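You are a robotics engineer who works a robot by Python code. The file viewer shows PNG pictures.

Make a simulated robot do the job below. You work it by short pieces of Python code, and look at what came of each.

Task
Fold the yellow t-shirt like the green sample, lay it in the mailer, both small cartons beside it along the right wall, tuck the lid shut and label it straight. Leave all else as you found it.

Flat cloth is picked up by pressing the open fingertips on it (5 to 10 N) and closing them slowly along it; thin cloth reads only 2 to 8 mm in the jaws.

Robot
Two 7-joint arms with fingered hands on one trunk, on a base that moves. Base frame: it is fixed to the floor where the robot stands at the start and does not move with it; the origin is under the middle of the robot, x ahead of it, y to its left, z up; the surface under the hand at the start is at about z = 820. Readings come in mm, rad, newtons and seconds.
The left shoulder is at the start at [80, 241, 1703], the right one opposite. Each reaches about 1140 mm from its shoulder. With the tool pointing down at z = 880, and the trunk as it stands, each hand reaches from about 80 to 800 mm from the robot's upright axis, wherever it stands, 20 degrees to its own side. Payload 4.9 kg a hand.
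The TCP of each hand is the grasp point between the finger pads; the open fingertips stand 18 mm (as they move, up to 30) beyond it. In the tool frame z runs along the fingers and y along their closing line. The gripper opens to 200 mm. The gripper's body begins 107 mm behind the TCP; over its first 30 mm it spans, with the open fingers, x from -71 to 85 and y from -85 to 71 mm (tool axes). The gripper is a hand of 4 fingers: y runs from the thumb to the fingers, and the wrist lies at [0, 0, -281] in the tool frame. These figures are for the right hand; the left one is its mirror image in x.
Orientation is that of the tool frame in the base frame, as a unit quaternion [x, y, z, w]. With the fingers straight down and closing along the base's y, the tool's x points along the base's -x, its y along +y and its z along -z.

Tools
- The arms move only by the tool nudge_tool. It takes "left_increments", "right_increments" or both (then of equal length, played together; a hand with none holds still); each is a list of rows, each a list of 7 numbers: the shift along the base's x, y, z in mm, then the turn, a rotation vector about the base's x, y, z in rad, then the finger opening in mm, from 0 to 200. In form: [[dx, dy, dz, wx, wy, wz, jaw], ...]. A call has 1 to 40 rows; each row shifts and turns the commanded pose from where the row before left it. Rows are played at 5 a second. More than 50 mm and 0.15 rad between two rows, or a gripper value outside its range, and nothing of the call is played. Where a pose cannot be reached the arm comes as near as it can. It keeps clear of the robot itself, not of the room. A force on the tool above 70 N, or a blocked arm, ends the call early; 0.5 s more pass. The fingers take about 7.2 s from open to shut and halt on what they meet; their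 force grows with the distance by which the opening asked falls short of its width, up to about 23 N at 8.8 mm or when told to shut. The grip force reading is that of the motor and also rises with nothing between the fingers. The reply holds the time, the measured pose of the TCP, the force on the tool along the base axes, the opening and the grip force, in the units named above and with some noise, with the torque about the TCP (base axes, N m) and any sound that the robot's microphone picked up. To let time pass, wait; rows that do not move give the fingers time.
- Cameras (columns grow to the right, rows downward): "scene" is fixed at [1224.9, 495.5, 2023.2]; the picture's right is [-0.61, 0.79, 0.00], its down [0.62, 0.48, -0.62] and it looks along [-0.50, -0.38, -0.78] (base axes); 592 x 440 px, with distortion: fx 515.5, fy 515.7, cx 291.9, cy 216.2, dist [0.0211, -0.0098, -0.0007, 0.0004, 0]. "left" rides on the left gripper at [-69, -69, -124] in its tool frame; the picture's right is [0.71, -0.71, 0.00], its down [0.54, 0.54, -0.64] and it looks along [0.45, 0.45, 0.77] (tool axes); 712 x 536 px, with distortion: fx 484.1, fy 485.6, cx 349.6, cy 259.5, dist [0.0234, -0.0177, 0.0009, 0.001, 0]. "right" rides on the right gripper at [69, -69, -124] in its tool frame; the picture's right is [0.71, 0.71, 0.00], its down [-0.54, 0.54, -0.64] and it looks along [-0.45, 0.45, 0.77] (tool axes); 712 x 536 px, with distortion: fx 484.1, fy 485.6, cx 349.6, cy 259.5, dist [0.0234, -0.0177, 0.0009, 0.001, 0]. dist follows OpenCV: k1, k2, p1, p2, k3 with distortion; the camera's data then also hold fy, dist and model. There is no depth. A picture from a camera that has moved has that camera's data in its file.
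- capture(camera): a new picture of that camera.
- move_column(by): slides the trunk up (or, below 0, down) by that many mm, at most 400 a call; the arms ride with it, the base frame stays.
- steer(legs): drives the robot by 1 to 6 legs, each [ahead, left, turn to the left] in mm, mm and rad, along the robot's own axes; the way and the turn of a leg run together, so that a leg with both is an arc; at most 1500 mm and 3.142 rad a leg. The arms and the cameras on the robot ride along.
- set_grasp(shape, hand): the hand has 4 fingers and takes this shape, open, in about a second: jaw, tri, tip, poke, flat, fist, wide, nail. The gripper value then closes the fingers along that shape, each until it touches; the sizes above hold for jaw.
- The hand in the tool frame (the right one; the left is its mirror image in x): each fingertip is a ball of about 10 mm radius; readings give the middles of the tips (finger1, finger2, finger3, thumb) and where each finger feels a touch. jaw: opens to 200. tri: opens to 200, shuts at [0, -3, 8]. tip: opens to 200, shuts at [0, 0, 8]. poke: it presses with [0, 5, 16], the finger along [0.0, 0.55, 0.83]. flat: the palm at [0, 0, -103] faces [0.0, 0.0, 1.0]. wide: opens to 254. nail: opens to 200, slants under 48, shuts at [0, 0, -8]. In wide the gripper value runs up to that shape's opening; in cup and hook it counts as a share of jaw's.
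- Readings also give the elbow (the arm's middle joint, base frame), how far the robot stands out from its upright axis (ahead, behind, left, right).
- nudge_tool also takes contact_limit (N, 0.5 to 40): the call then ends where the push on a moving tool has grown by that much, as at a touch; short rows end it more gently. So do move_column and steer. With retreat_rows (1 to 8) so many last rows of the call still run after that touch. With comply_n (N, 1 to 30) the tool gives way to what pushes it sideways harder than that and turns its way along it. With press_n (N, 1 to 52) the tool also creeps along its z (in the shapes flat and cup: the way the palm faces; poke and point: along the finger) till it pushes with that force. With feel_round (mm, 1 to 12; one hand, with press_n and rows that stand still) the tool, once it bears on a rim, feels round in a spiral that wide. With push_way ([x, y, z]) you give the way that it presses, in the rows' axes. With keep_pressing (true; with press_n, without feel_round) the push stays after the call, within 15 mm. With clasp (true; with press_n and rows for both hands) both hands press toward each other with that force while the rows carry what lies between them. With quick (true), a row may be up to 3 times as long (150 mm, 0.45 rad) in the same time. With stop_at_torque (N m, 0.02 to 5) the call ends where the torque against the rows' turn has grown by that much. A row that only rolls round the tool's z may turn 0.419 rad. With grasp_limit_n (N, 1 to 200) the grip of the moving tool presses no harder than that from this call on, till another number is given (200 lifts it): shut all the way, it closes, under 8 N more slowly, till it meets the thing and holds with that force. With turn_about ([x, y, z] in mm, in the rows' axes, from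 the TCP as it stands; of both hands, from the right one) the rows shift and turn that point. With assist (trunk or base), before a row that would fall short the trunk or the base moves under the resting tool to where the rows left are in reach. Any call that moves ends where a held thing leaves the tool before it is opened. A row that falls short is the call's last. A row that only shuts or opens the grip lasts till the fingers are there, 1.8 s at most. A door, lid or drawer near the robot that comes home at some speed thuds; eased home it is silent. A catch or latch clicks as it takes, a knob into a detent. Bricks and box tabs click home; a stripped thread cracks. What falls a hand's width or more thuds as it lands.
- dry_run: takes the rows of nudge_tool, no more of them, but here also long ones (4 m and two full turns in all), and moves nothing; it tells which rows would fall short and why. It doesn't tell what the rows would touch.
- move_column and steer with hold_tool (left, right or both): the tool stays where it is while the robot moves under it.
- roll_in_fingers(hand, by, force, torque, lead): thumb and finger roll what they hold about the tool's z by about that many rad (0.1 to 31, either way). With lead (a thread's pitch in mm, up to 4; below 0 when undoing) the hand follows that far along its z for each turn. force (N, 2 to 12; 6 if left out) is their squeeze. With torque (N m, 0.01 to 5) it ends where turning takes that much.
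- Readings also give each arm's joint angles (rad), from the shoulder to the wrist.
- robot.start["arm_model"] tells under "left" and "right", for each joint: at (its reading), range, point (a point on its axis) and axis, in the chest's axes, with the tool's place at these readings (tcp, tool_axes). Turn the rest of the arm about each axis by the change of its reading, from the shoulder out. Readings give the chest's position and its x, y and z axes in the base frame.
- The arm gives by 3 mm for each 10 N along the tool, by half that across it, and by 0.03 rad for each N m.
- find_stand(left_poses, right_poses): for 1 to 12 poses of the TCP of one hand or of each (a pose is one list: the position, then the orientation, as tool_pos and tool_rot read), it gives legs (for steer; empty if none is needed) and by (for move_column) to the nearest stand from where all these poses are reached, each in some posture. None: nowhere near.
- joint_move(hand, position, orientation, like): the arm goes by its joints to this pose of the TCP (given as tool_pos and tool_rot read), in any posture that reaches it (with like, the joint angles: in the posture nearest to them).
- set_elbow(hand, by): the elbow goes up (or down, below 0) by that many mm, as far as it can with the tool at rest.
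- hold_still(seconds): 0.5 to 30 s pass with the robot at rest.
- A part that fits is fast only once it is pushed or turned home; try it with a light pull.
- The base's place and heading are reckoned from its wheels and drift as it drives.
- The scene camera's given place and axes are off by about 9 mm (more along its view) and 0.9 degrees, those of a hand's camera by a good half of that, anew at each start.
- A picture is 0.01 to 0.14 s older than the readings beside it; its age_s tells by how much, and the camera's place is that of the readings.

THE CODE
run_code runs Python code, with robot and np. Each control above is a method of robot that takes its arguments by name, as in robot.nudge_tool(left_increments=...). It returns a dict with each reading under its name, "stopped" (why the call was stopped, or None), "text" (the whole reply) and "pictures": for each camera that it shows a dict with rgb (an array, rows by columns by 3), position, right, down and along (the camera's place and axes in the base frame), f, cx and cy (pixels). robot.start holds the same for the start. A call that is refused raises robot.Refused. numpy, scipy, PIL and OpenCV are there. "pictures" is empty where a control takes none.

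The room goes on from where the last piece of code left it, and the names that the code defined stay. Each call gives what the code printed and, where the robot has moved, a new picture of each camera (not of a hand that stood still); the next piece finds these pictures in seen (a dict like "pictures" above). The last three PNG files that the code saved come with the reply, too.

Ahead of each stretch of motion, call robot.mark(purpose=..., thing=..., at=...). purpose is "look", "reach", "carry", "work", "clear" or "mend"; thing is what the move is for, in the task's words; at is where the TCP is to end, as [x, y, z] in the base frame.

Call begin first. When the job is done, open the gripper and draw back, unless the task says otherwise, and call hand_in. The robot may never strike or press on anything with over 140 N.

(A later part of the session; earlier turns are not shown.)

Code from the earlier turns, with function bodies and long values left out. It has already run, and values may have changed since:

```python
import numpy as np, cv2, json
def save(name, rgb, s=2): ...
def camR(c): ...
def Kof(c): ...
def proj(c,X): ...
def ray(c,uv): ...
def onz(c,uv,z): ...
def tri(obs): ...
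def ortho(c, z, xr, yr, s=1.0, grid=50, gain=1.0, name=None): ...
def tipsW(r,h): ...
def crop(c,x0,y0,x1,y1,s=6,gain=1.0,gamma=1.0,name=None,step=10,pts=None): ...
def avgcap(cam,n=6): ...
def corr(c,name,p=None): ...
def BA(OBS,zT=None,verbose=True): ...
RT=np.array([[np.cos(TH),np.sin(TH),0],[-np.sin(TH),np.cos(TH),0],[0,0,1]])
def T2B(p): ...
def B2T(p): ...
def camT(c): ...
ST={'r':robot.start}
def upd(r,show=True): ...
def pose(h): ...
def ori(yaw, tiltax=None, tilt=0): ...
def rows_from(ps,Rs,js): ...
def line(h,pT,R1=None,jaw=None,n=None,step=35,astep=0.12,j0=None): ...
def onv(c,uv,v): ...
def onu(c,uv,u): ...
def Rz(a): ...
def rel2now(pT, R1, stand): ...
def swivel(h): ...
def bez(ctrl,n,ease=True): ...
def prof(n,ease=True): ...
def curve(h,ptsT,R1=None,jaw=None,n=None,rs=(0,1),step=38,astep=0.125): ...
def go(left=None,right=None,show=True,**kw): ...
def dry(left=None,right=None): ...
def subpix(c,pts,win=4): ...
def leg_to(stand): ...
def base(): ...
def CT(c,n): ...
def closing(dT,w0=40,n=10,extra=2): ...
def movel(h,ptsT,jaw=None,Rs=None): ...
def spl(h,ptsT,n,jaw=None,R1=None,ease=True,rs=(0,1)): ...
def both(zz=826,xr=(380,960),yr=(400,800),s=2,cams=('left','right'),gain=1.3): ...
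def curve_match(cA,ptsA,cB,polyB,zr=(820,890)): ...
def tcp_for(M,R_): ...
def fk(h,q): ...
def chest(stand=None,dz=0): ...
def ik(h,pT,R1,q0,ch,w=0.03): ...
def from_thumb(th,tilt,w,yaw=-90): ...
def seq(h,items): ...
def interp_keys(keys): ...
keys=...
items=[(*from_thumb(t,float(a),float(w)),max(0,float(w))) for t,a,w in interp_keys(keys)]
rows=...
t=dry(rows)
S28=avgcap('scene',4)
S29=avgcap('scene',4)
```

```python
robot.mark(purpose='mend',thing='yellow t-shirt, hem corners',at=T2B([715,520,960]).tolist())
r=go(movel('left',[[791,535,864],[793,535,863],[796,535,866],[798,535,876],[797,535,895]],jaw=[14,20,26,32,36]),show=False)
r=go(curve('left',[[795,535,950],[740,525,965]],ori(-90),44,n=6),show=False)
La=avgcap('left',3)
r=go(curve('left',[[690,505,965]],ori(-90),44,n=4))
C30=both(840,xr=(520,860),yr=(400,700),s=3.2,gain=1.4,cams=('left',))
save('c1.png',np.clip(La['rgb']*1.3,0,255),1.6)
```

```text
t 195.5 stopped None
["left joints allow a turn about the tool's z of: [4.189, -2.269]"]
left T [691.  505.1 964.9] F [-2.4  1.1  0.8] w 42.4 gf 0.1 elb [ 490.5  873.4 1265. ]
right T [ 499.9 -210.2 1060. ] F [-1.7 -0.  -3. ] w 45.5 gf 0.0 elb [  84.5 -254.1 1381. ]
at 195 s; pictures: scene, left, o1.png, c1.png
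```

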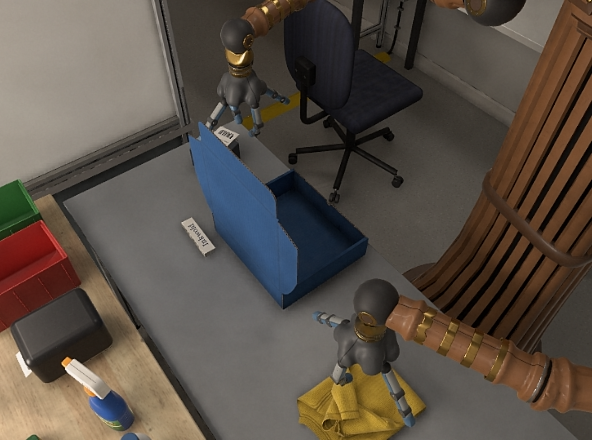

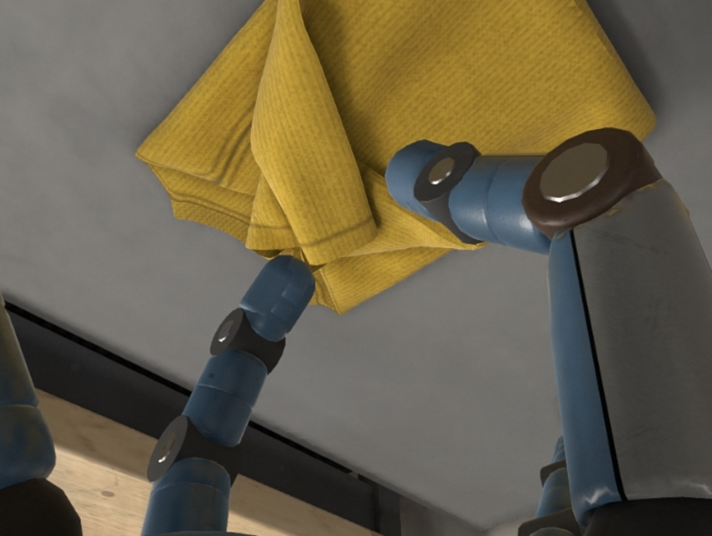

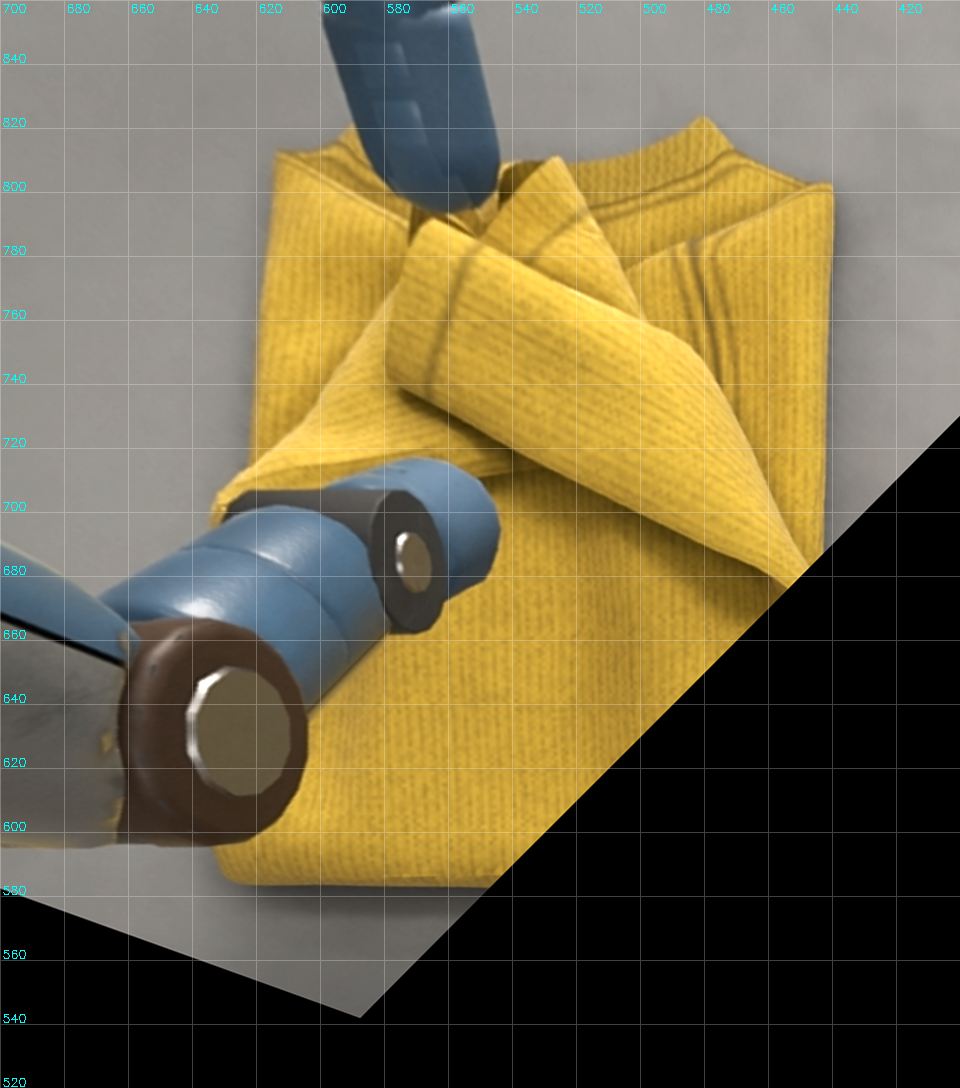

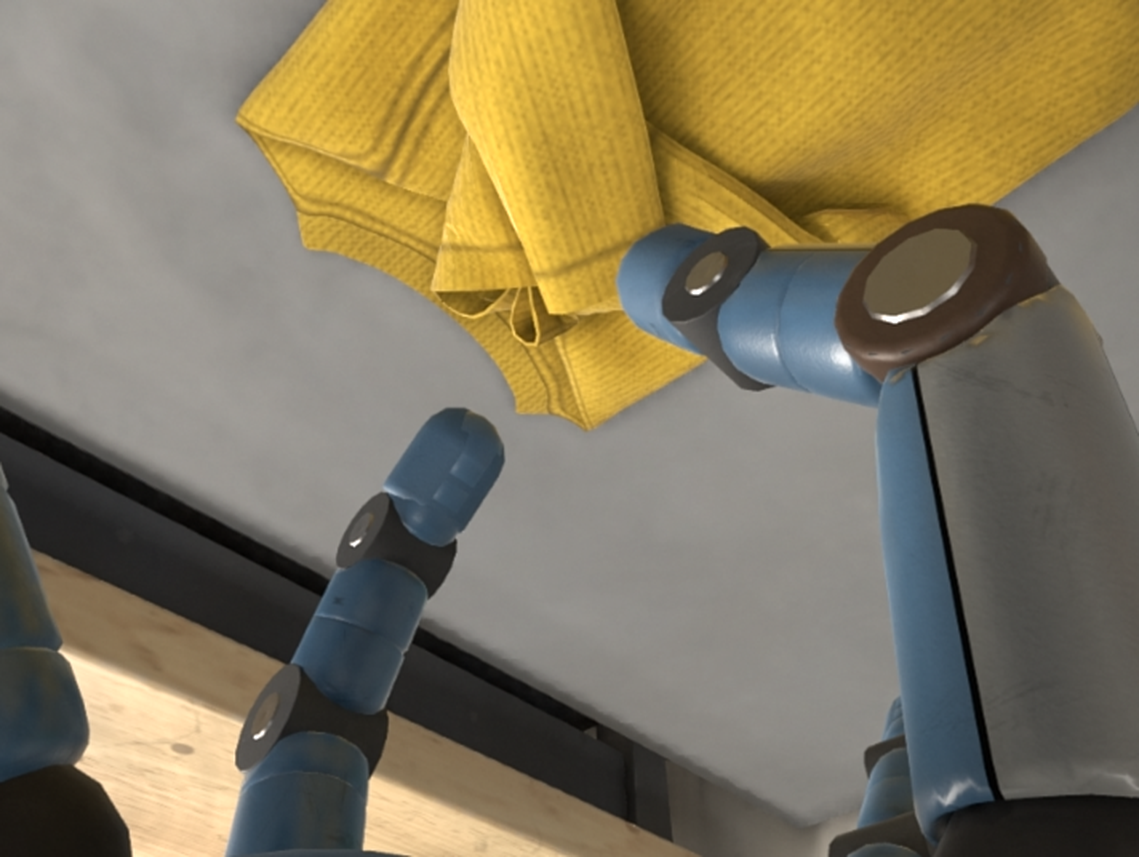

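```python
S30=avgcap('scene',6)
crop(S30,285,350,440,440,9,gain=1.4,name='c2.png');
crop(C30['left'],220,0,500,330,4,gain=1.5,name='c1.png',step=20);
A,B,Sc=CT(La,'left'),CT(C30['left'],'left'),CT(S30,'scene')
print('tube end far',tri([(A,(343,196)),(B,(311,265))]))
print('nose right',tri([(A,(269,181)),(B,(245,246))]))
print('shoulder',tri([(A,(148,75)),(B,(135,153))]))
print('tube bend',tri([(A,(281,55)),(B,(252,150))]))
print('left wing cross',tri([(A,(405,76)),(B,(359,166))]))
```

```text
tube end far (array([771.9, 550.5, 869.2]), [0.6, 0.6])
nose right (array([806.3, 522.8, 845.8]), [0.0, 0.0])
shoulder (array([817.6, 440.4, 817.6]), [0.2, 0.2])
tube bend (array([743.9, 482. , 856.2]), [0.4, 0.4])
left wing cross (array([709.4, 528.7, 857.5]), [0.3, 0.3])
at 195 s; pictures: c2.png, c1.png
```

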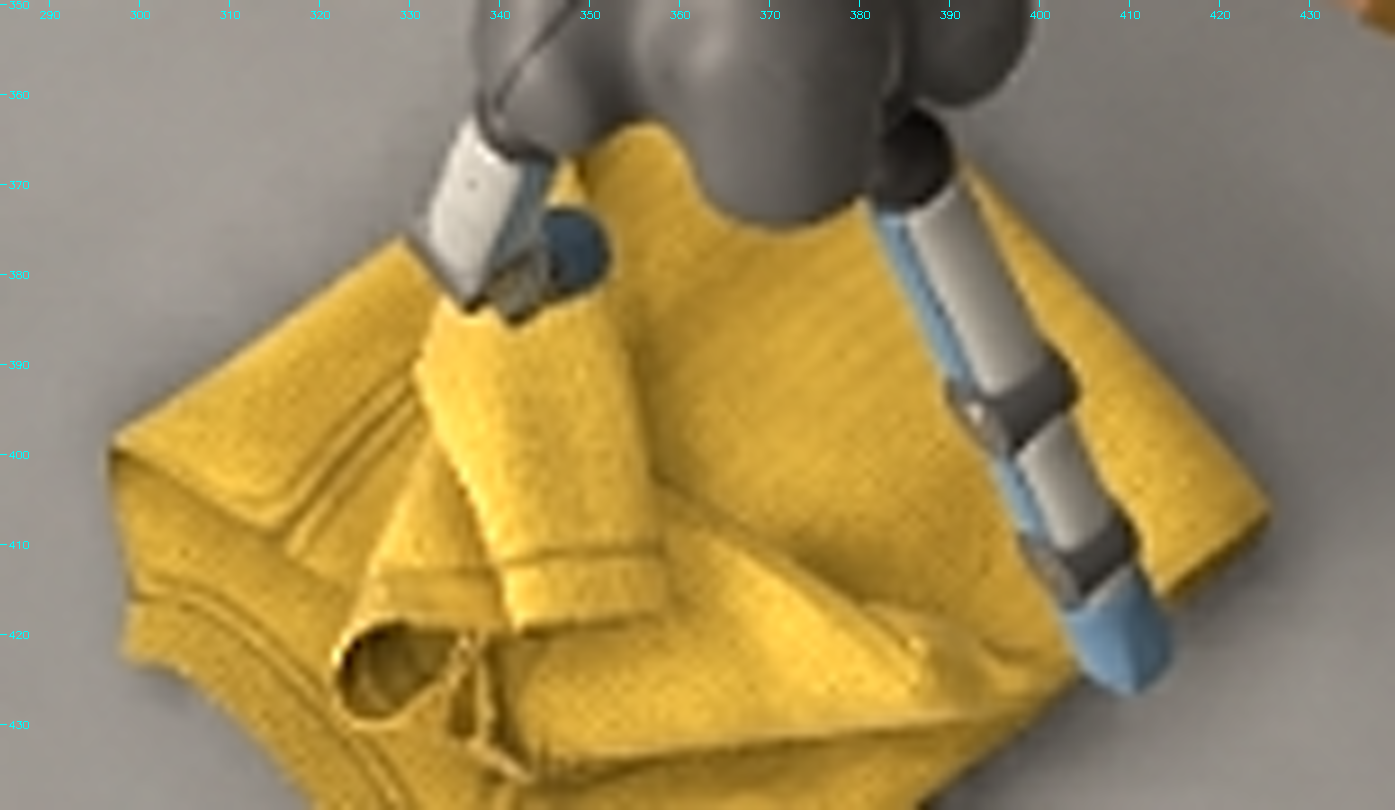

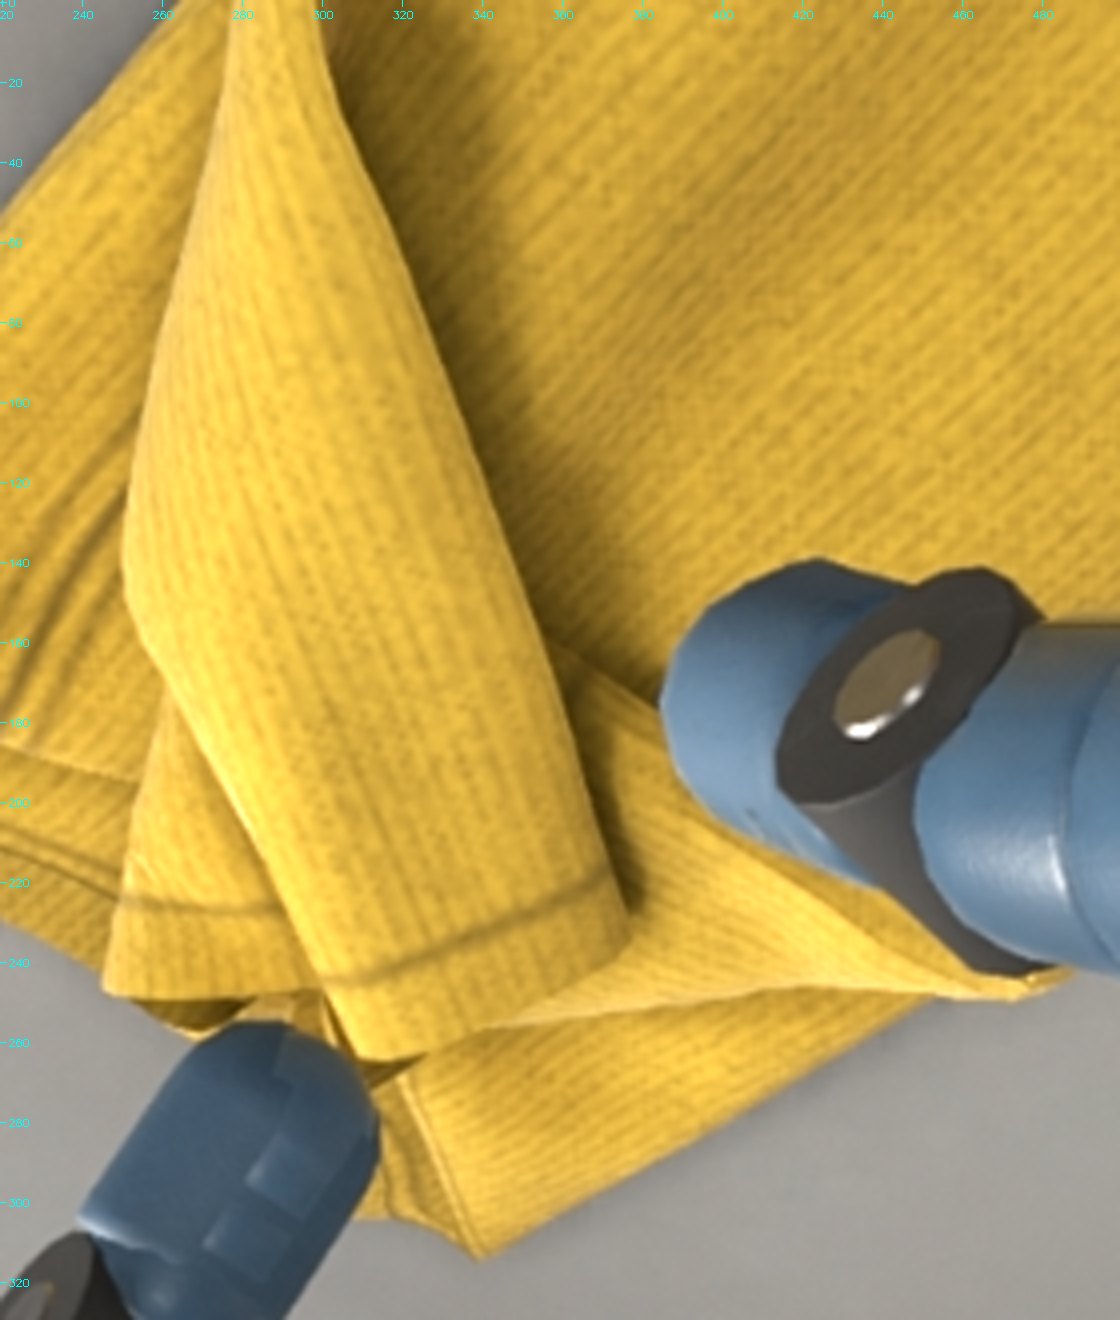

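```python
def from_tip(tp,yaw,tilt,w,which='thumb'):
    # lean about the tool's x so that the named tip is the low one
    s=-1 if which=='thumb' else 1
    yt=np.array([-np.sin(np.radians(yaw)),np.cos(np.radians(yaw)),0]); ax=np.cross(yt,[0,0,1])*(-s)
    R_=ori(yaw,ax,tilt); off=(R_.apply([0,s*(w/2+10),8]))@RT
    return np.array(tp,float)-off,R_
T0,R0_=from_tip([713,576,857],-152,20,80); print(T0,B2T(R0_.apply([0,50,8]))+T0)
rows=curve('left',[T0+[0,0,70],T0+[0,0,25]],R0_,80,n=12)+[[0,0,-13,0,0,0,80],[0,0,-12,0,0,0,80]]
t=dry(rows); r=go(rows); print(B2T(tipsW(r,'left')))
La=avgcap('left',2)
pts=[[718,567,857],[723,557,857],[728,548,860],[734,537,866],[740,526,872]]
r=go(seq('left',[(*from_tip(p,-152,20,80),80) for p in pts]))
save('c1.png',np.clip(La['rgb']*1.3,0,255),1.2)
```

```text
[733.77339831 536.93092002 881.61854813] [757.07339831 493.03092002 891.21854813]
every row is in reach
left fingertips at the last pose, as now bent (base frame): [[699.0, 314.0, 894.0], [849.0, 314.0, 885.0], [982.0, 385.0, 895.0], [835.0, 372.0, 864.0]]
t 198.6 stopped None
["left joints allow a turn about the tool's z of: [3.316, -3.665]"]
left T [733.9 537.  881.6] F [-2.4  1.6  1.1] w 78.3 gf 0.1 elb [ 442.9  936.8 1267. ]
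right T [ 500.3 -210.1 1060.1] F [-0.9  0.7 -0.6] w 45.5 gf 0.0 elb [  84.5 -254.1 1380. ]
[[603.  472.9 894.6]
 [756.5 494.5 891.1]
 [860.3 609.4 893.7]
 [713.5 576.  858. ]]
t 200.1 stopped None
["left joints allow a turn about the tool's z of: [3.142, -3.491]"]
left T [760.7 487.  896.2] F [-2.4  1.4  0.5] w 78.3 gf 0.0 elb [ 475.1  898.4 1267. ]
right T [ 500.4 -210.4 1059.6] F [-0.5  1.4 -1.2] w 45.5 gf 0.0 elb [  84.5 -254.1 1380. ]
at 200 s; pictures: scene, left, c1.png
```

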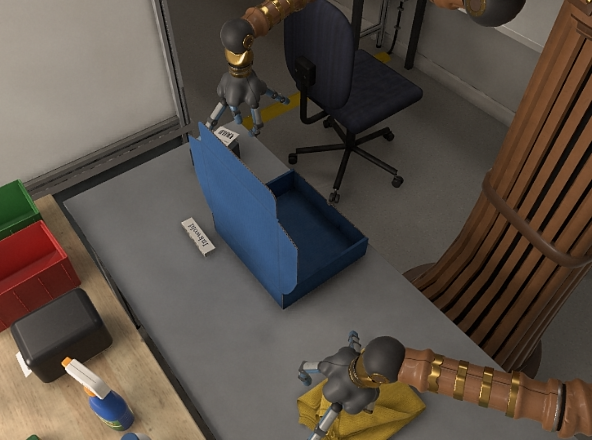

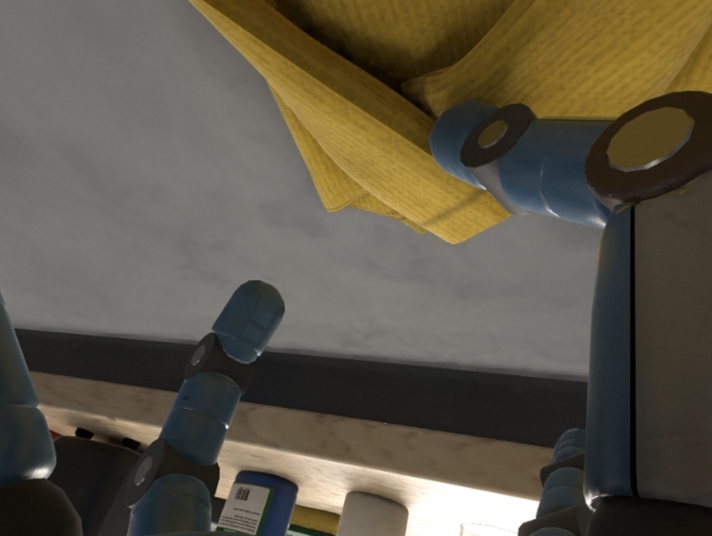

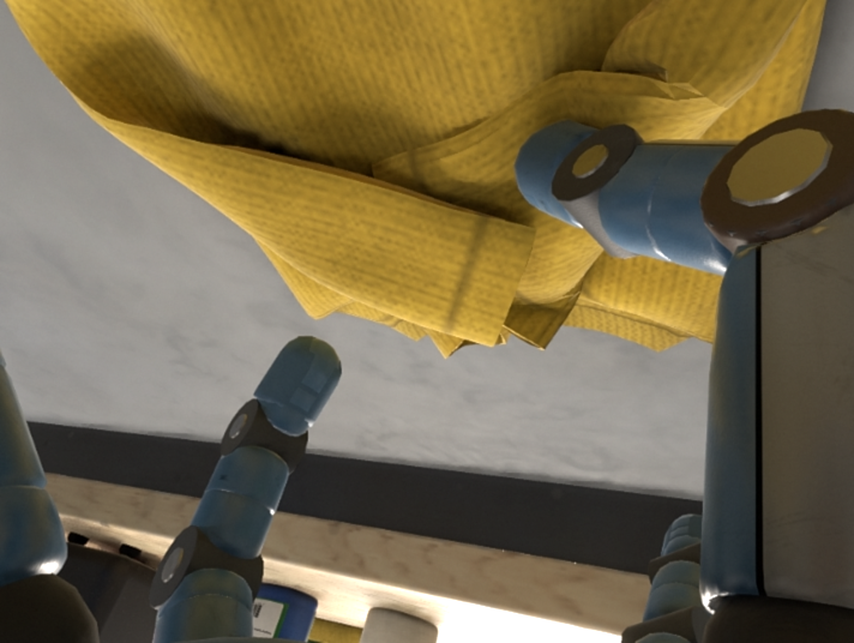

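```python
import inspect, time
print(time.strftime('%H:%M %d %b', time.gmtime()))
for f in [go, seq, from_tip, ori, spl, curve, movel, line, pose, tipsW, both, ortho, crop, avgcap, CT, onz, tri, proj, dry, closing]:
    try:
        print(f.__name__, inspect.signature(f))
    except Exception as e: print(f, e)
print(pose('left'), pose('right'))
cs=avgcap('scene',4); cl=avgcap('left',3)
save(cl['rgb'],'l.png') if True else None
```

```text
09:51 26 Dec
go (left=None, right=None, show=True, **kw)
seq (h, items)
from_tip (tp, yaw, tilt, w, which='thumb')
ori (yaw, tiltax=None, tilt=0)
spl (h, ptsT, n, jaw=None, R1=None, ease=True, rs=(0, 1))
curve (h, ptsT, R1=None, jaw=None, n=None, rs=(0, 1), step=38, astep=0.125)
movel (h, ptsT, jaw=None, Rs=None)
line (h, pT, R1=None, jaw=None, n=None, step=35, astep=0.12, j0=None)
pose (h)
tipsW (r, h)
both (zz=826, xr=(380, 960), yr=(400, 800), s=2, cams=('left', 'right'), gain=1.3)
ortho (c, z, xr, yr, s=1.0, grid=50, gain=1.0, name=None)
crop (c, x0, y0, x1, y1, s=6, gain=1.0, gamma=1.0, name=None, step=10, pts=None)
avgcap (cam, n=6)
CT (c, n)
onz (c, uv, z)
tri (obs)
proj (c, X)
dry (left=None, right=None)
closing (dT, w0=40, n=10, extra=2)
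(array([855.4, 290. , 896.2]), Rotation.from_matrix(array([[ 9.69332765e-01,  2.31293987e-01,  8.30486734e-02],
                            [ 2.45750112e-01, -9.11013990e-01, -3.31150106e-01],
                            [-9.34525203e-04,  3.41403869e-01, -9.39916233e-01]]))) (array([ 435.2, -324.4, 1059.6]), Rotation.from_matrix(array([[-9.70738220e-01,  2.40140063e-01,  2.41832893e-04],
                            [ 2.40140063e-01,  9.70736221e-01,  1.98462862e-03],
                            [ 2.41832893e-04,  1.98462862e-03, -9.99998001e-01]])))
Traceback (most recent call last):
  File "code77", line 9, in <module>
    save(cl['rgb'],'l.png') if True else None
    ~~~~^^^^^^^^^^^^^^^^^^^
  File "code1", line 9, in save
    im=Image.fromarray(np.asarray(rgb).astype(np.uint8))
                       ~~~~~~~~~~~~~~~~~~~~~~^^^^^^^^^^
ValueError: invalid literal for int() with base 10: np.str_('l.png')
at 201 s; pictures: none, as the robot has not moved
```

```python
save('l.png',cl['rgb'],1.5)
ortho(CT(cs,'scene'),840,(520,900),(360,720),2.5,grid=20,gain=1.2,name='o1.png')
save('s.png',cs['rgb'],2)
r=ST['r']; print([np.round(B2T(p)) for p in tipsW(r,'left')])
```

```text
[array([630., 423., 909.]), array([783., 445., 906.]), array([887., 560., 909.]), array([740., 526., 872.])]
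at 201 s; pictures: l.png, o1.png, s.png
```

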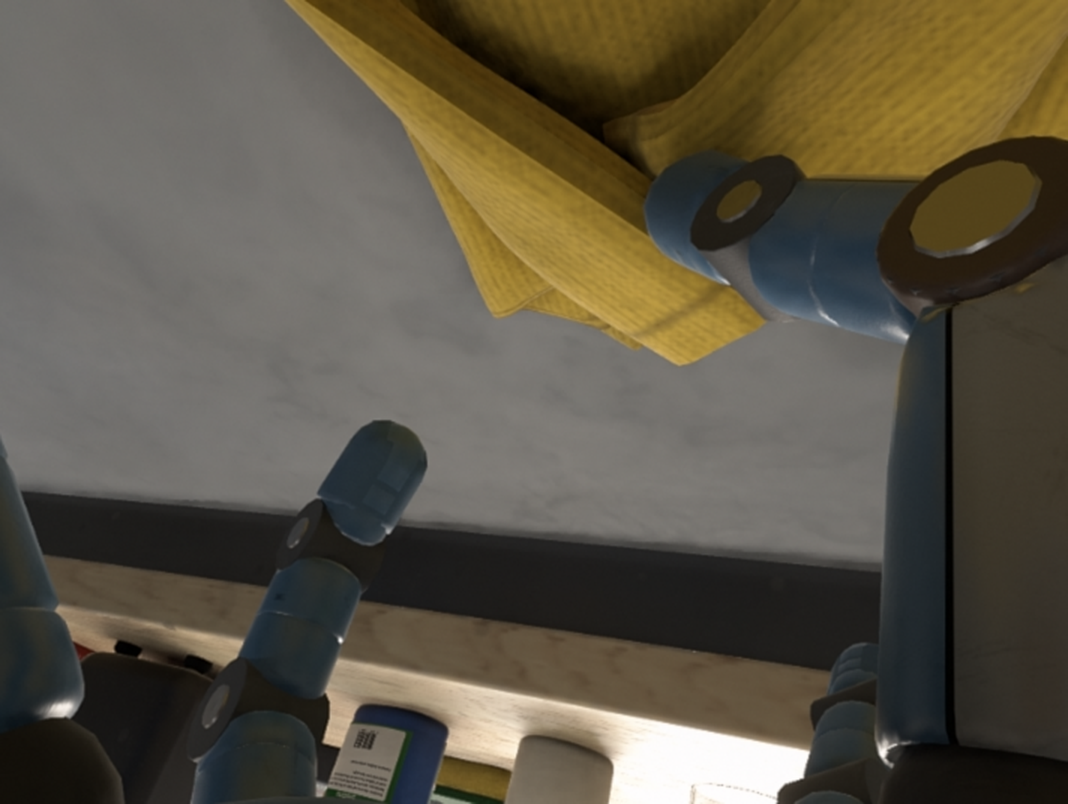

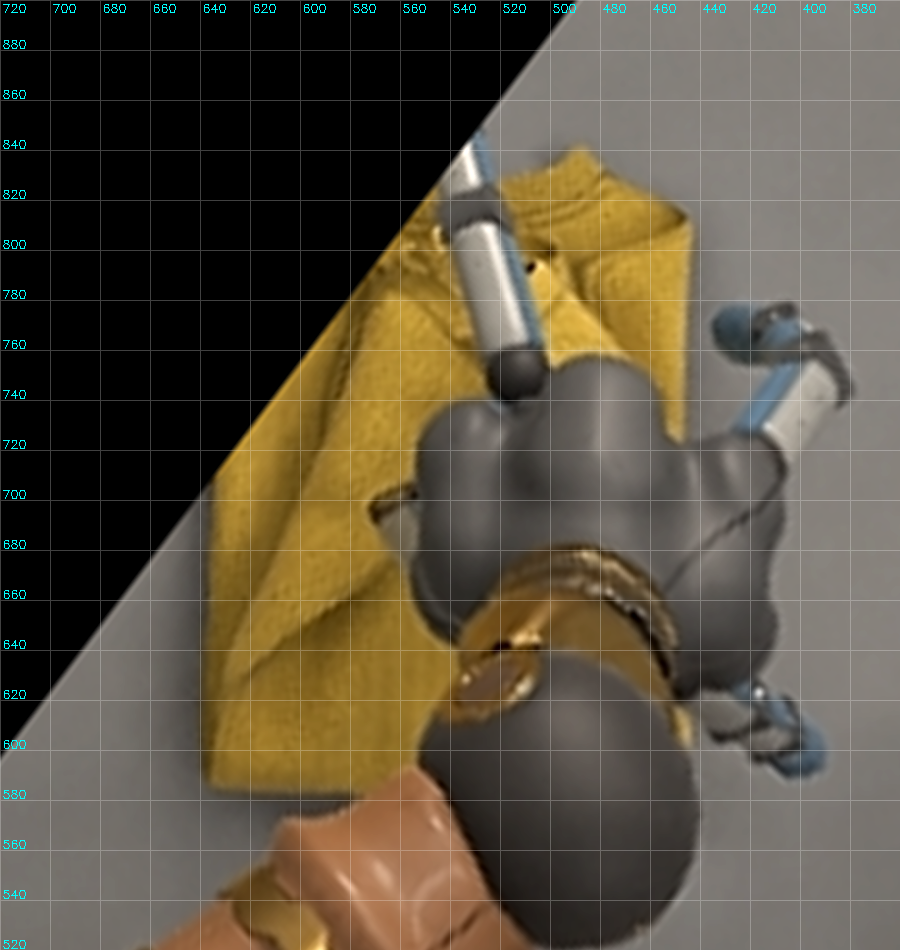

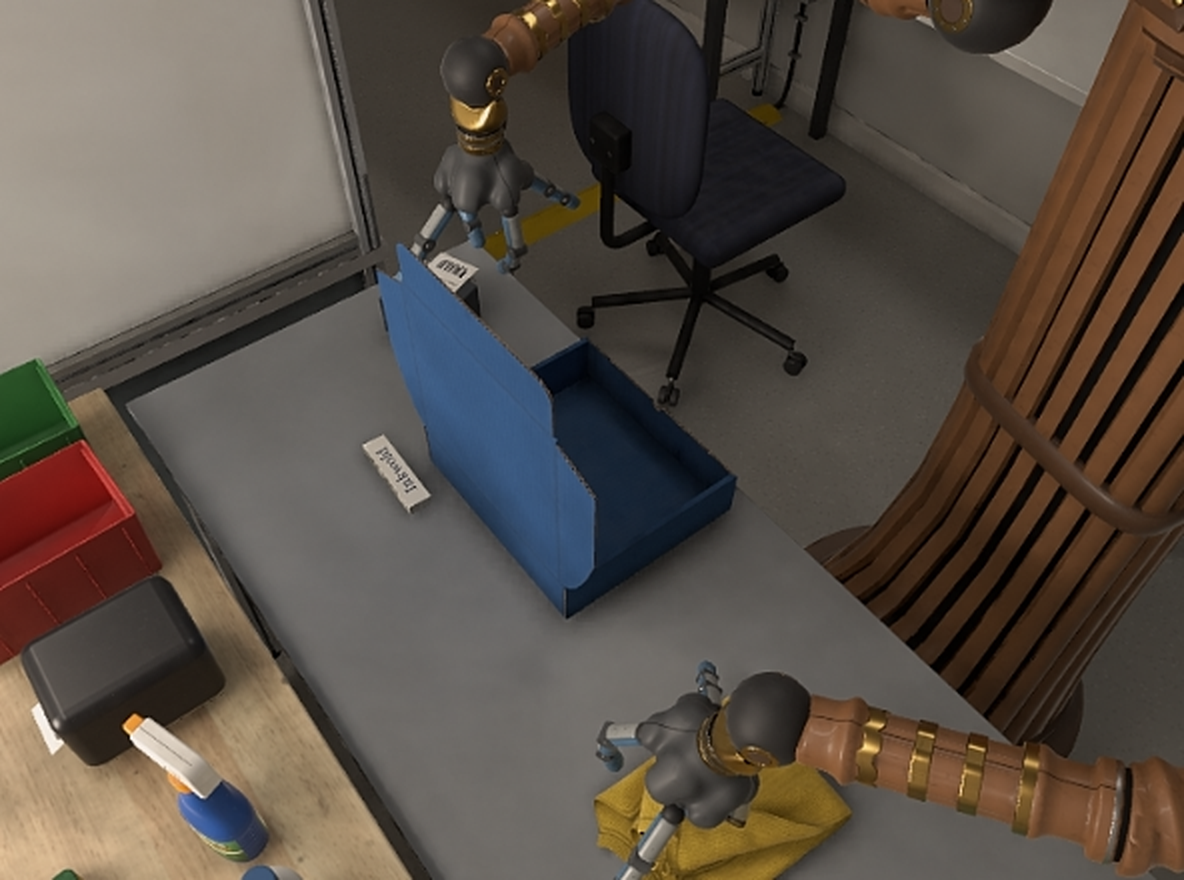

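```python
pts=[(745,516,875),(750,507,878),(757,493,877),(765,479,876),(773,463,871),(782,447,866)]
rows=seq('left',[(*from_tip(p,-152,20,80),80) for p in pts])
robot.mark(purpose='mend',thing='yellow t-shirt hem corner',at=T2B(from_tip(pts[-1],-152,20,80)[0]).tolist())
r=go(rows)
cl=avgcap('left',3); save('l.png',cl['rgb'],1.5)
cs=avgcap('scene',4);ortho(CT(cs,'scene'),840,(520,900),(360,720),2.5,grid=20,gain=1.2,name='o1.png')
```

```text
t 202.2 stopped None
["left joints allow a turn about the tool's z of: [2.967, -3.491]"]
left T [802.9 408.1 891. ] F [-1.3  0.4  1.7] w 78.3 gf 0.1 elb [ 518.8  821.7 1265. ]
right T [ 500.4 -210.3 1059.7] F [-1.2  0.2 -2.3] w 45.5 gf 0.0 elb [  84.5 -254.1 1381. ]
at 202 s; pictures: scene, left, l.png, o1.png
```

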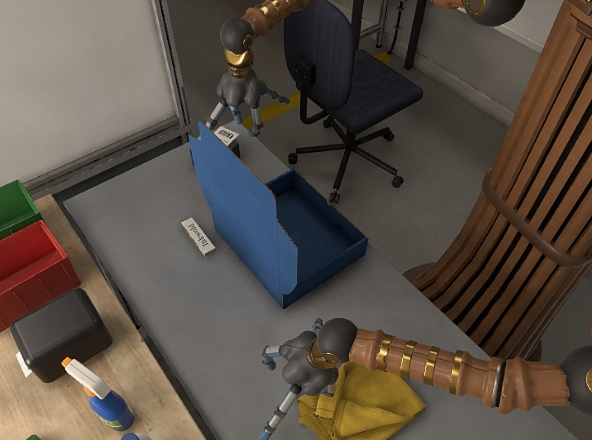

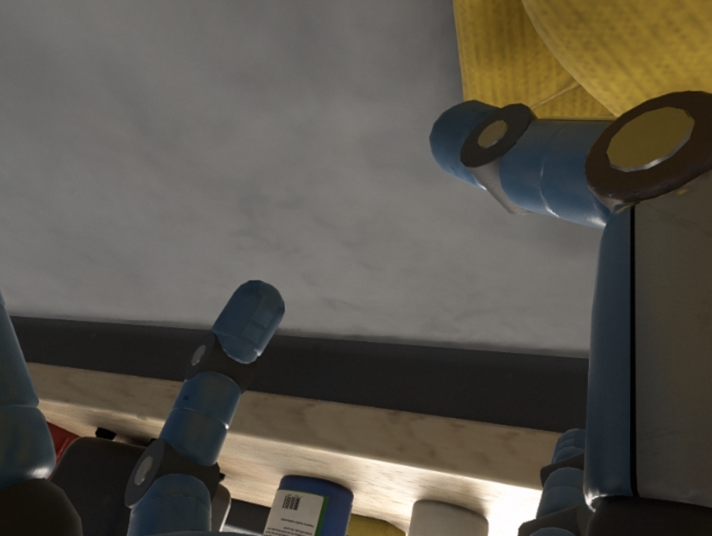

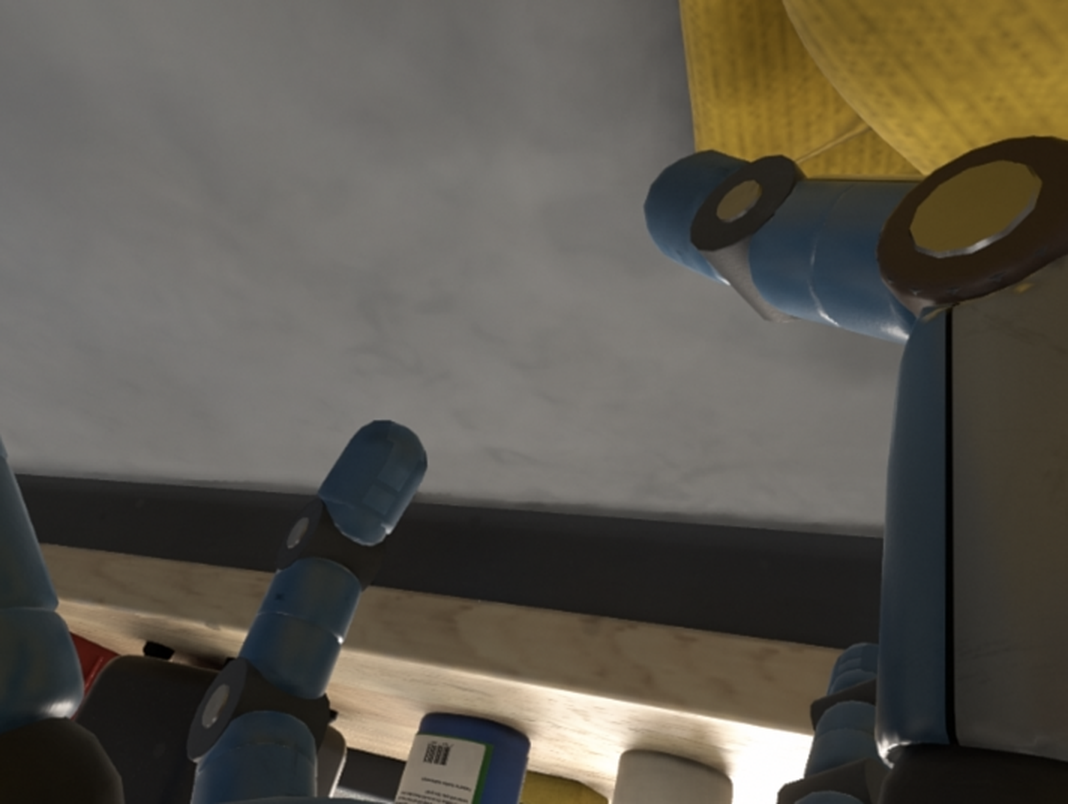

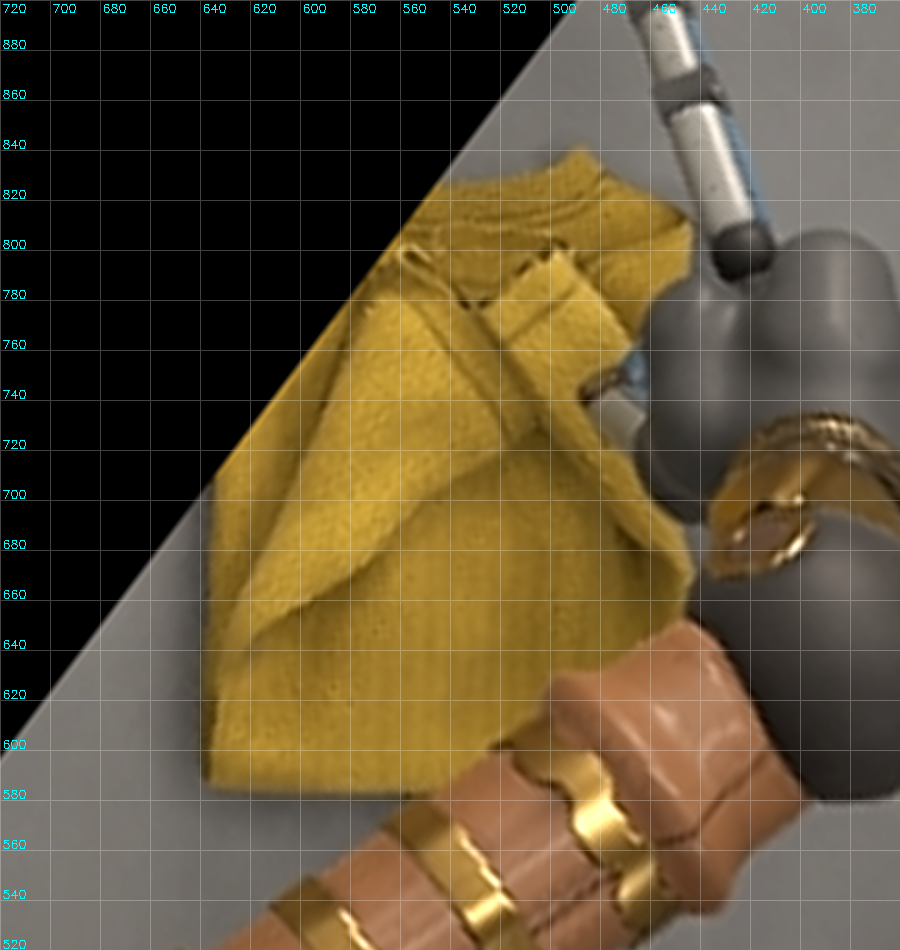

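```python
cs=avgcap('scene',8)
crop(cs,285,340,440,440,7,gain=1.2,name='c1.png')
crop(cl,400,0,712,260,3,gain=1.4,name='c2.png',step=20)
```

```text
at 202 s; pictures: c1.png, c2.png
```

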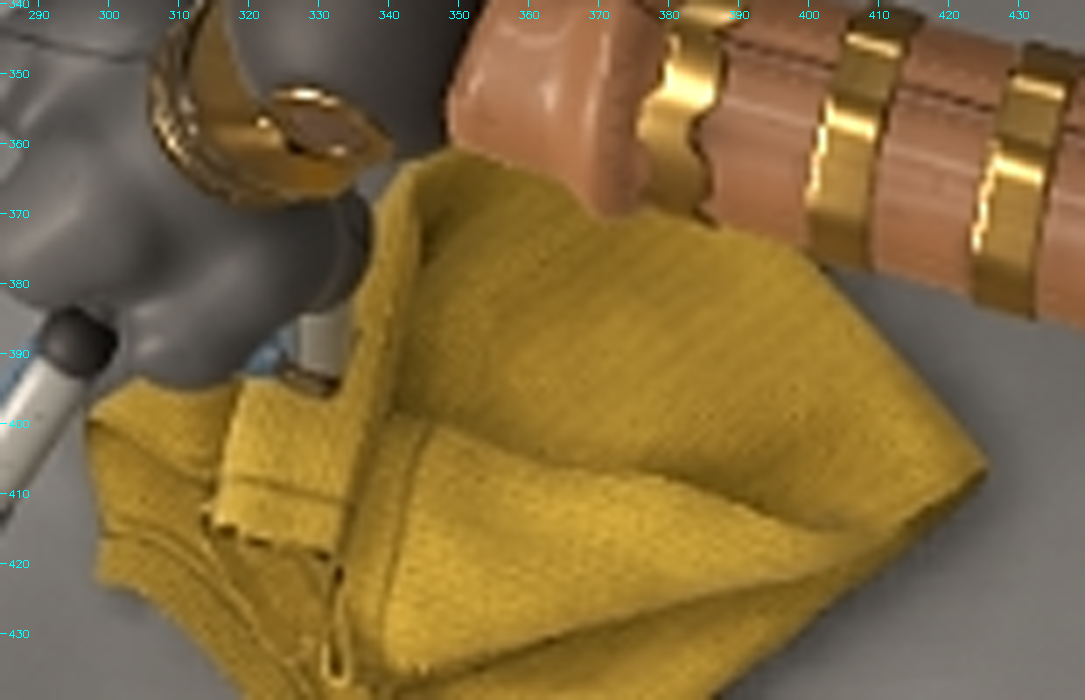

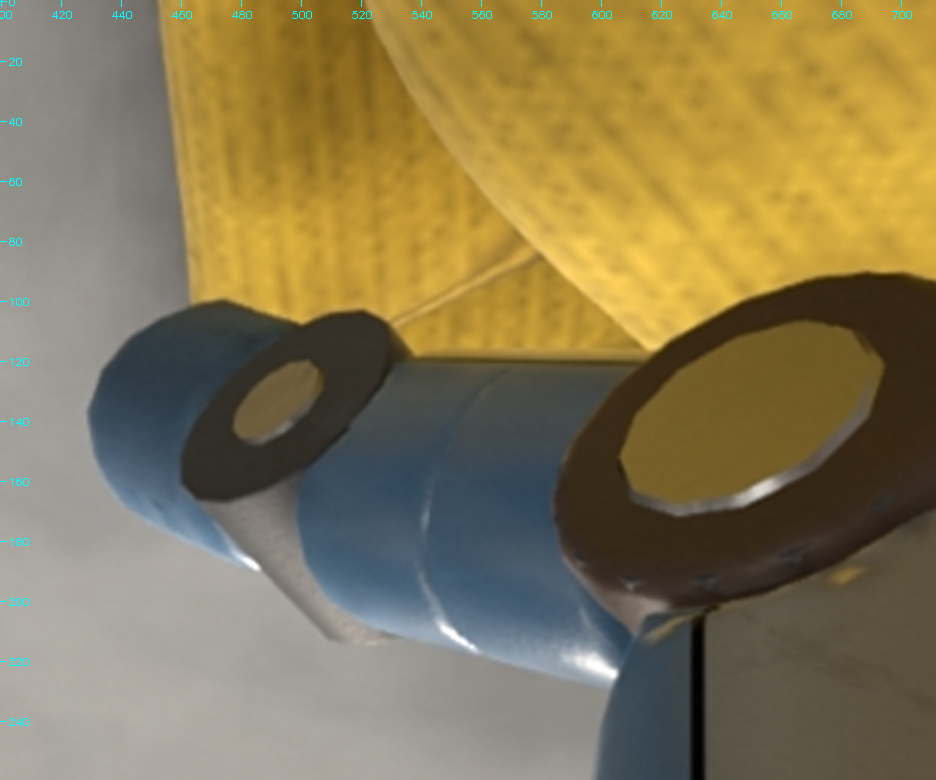

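```python
rows=curve('left',[(803,395,960),(740,430,990),(715,480,985)],R1=ori(-60),jaw=80,rs=(0.15,1))
dry(rows)
robot.mark(purpose='mend',thing='yellow t-shirt hem corners',at=T2B((715,480,985)).tolist())
r=go(rows)
cl=avgcap('left',3); save('l.png',cl['rgb'],1.5); L60=cl
cs=avgcap('scene',4);ortho(CT(cs,'scene'),840,(520,900),(360,720),2.5,grid=20,gain=1.2,name='o1.png')
ortho(CT(cl,'left'),845,(520,900),(360,720),2.5,grid=20,gain=1.2,name='o2.png')
```

```text
every row is in reach
left fingertips at the last pose, as now bent (base frame): [[850.0, 154.0, 999.0], [857.0, 308.0, 977.0], [769.0, 435.0, 998.0], [762.0, 281.0, 977.0]]
t 205.9 stopped None
["left joints allow a turn about the tool's z of: [4.712, -1.571]"]
left T [715.2 480.5 985.3] F [-0.9  1.7  0.3] w 78.3 gf 0.0 elb [ 499.7  840.7 1250. ]
right T [ 500.2 -210.1 1059.9] F [-1.1  1.3 -1.6] w 45.5 gf 0.1 elb [  84.5 -254.1 1381. ]
at 206 s; pictures: scene, left, l.png, o1.png, o2.png
```

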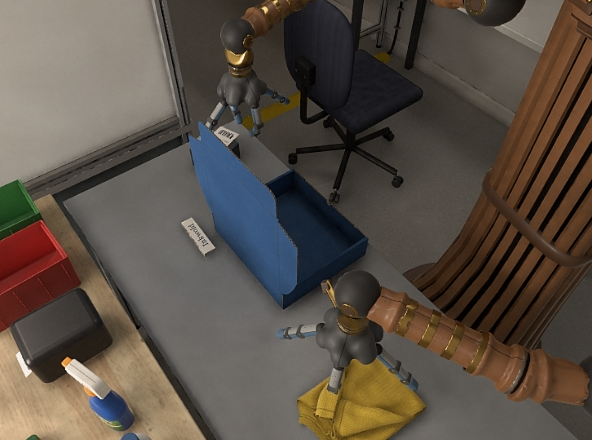

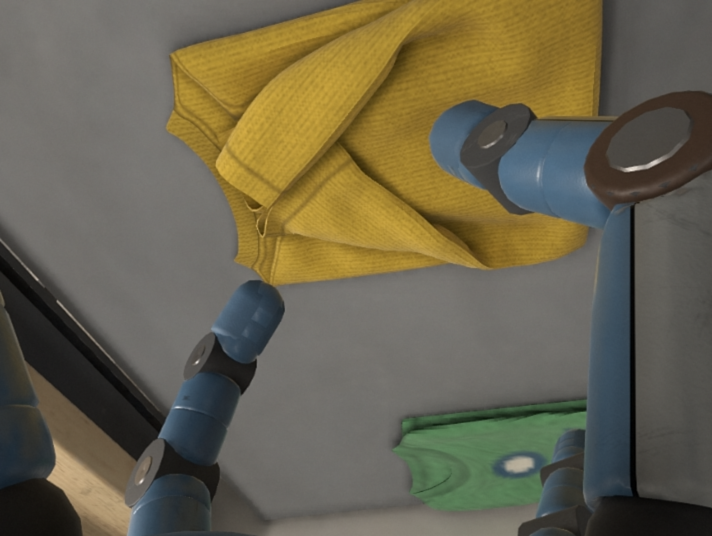

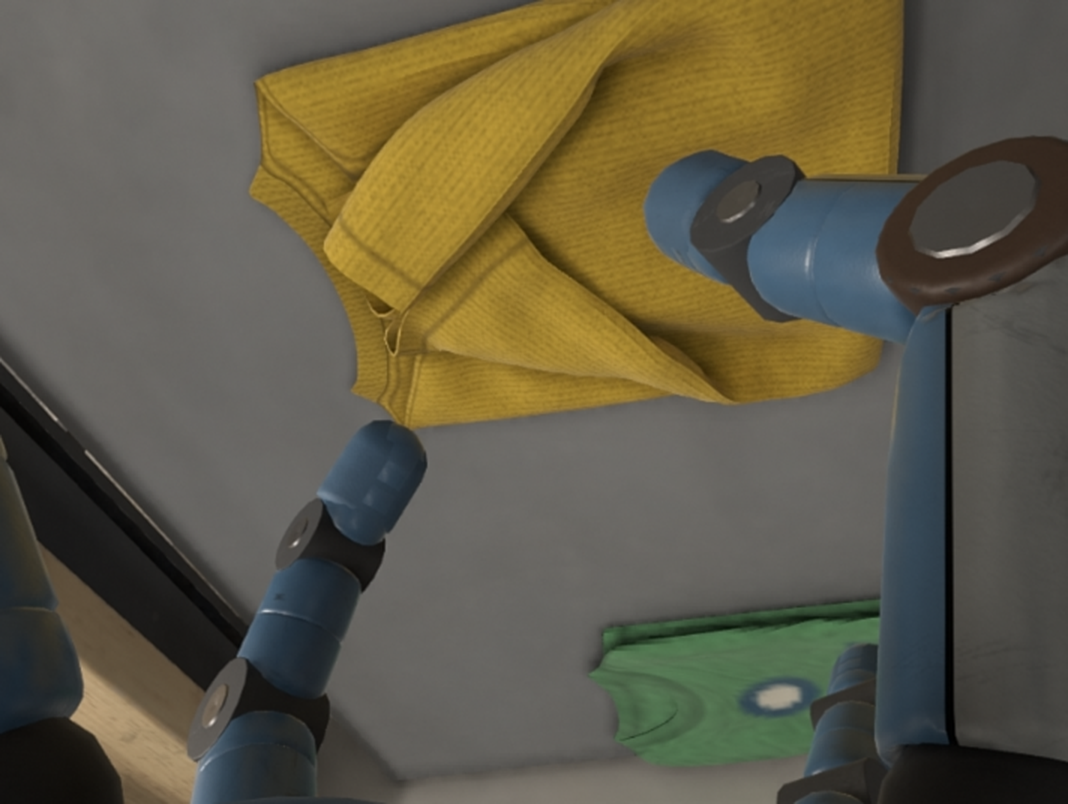

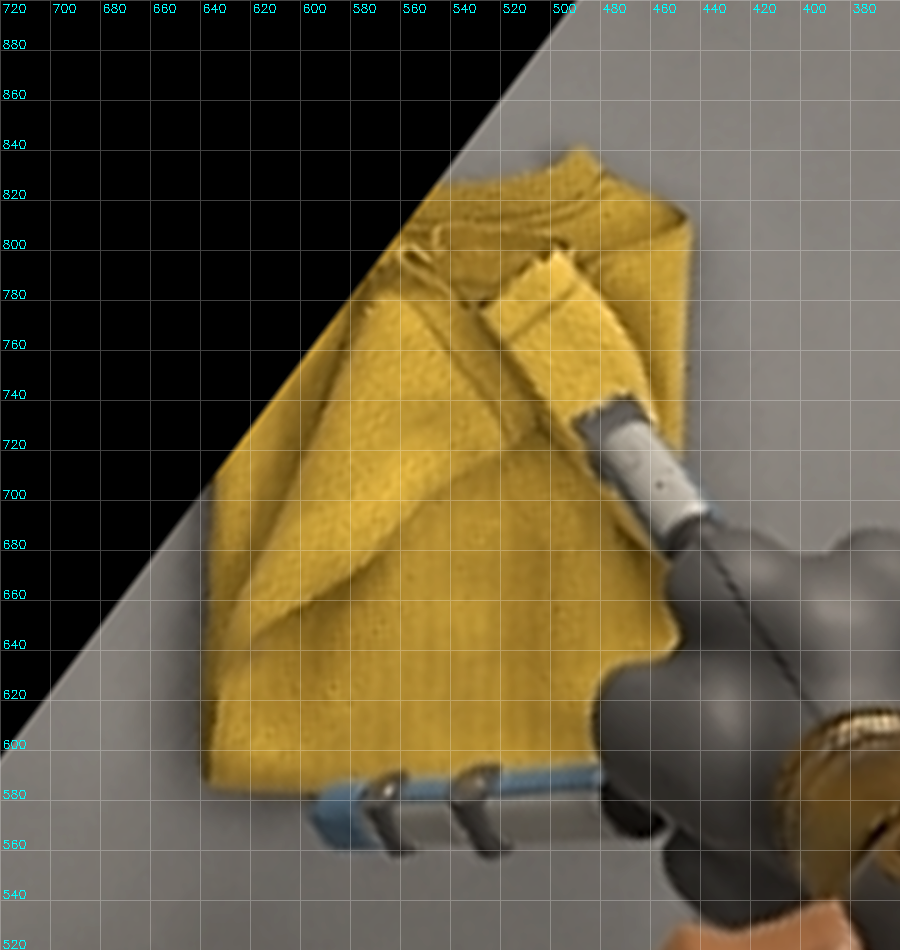

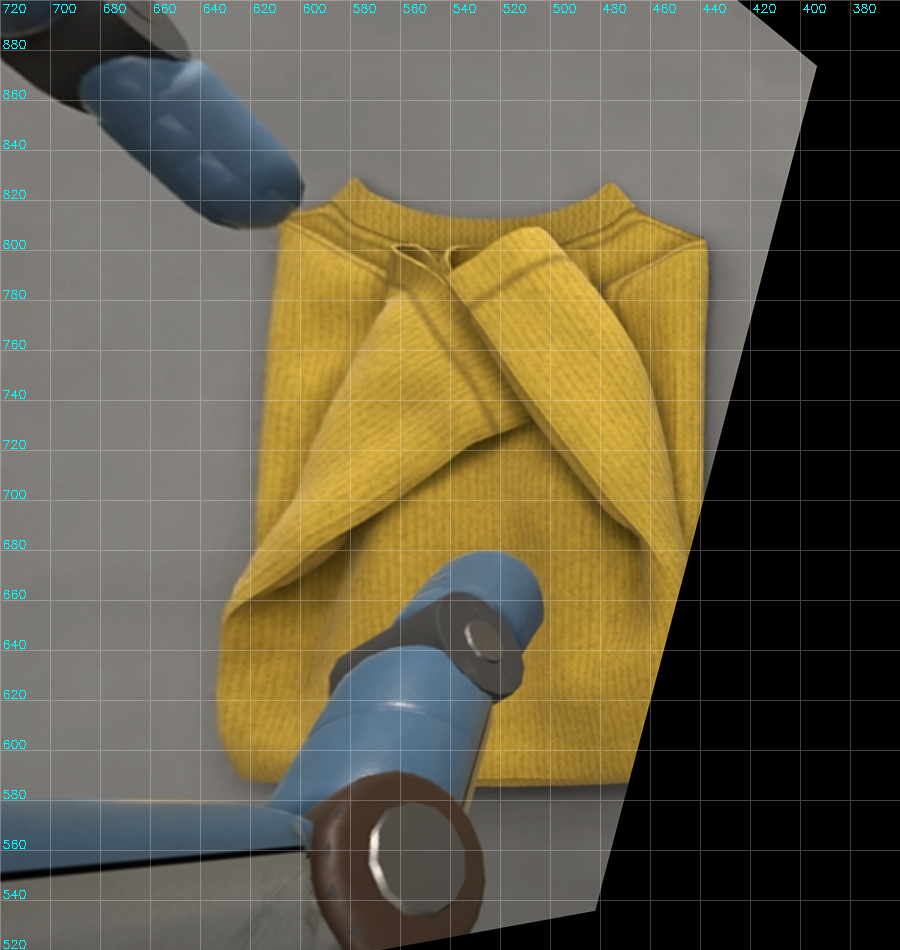

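```python
S60=avgcap('scene',10); L60=avgcap('left',6)
crop(S60,285,340,440,440,7,gain=1.2,name='c1.png')
crop(L60,150,0,520,300,3,gain=1.3,name='c2.png',step=20)
```

```text
at 206 s; pictures: c1.png, c2.png
```

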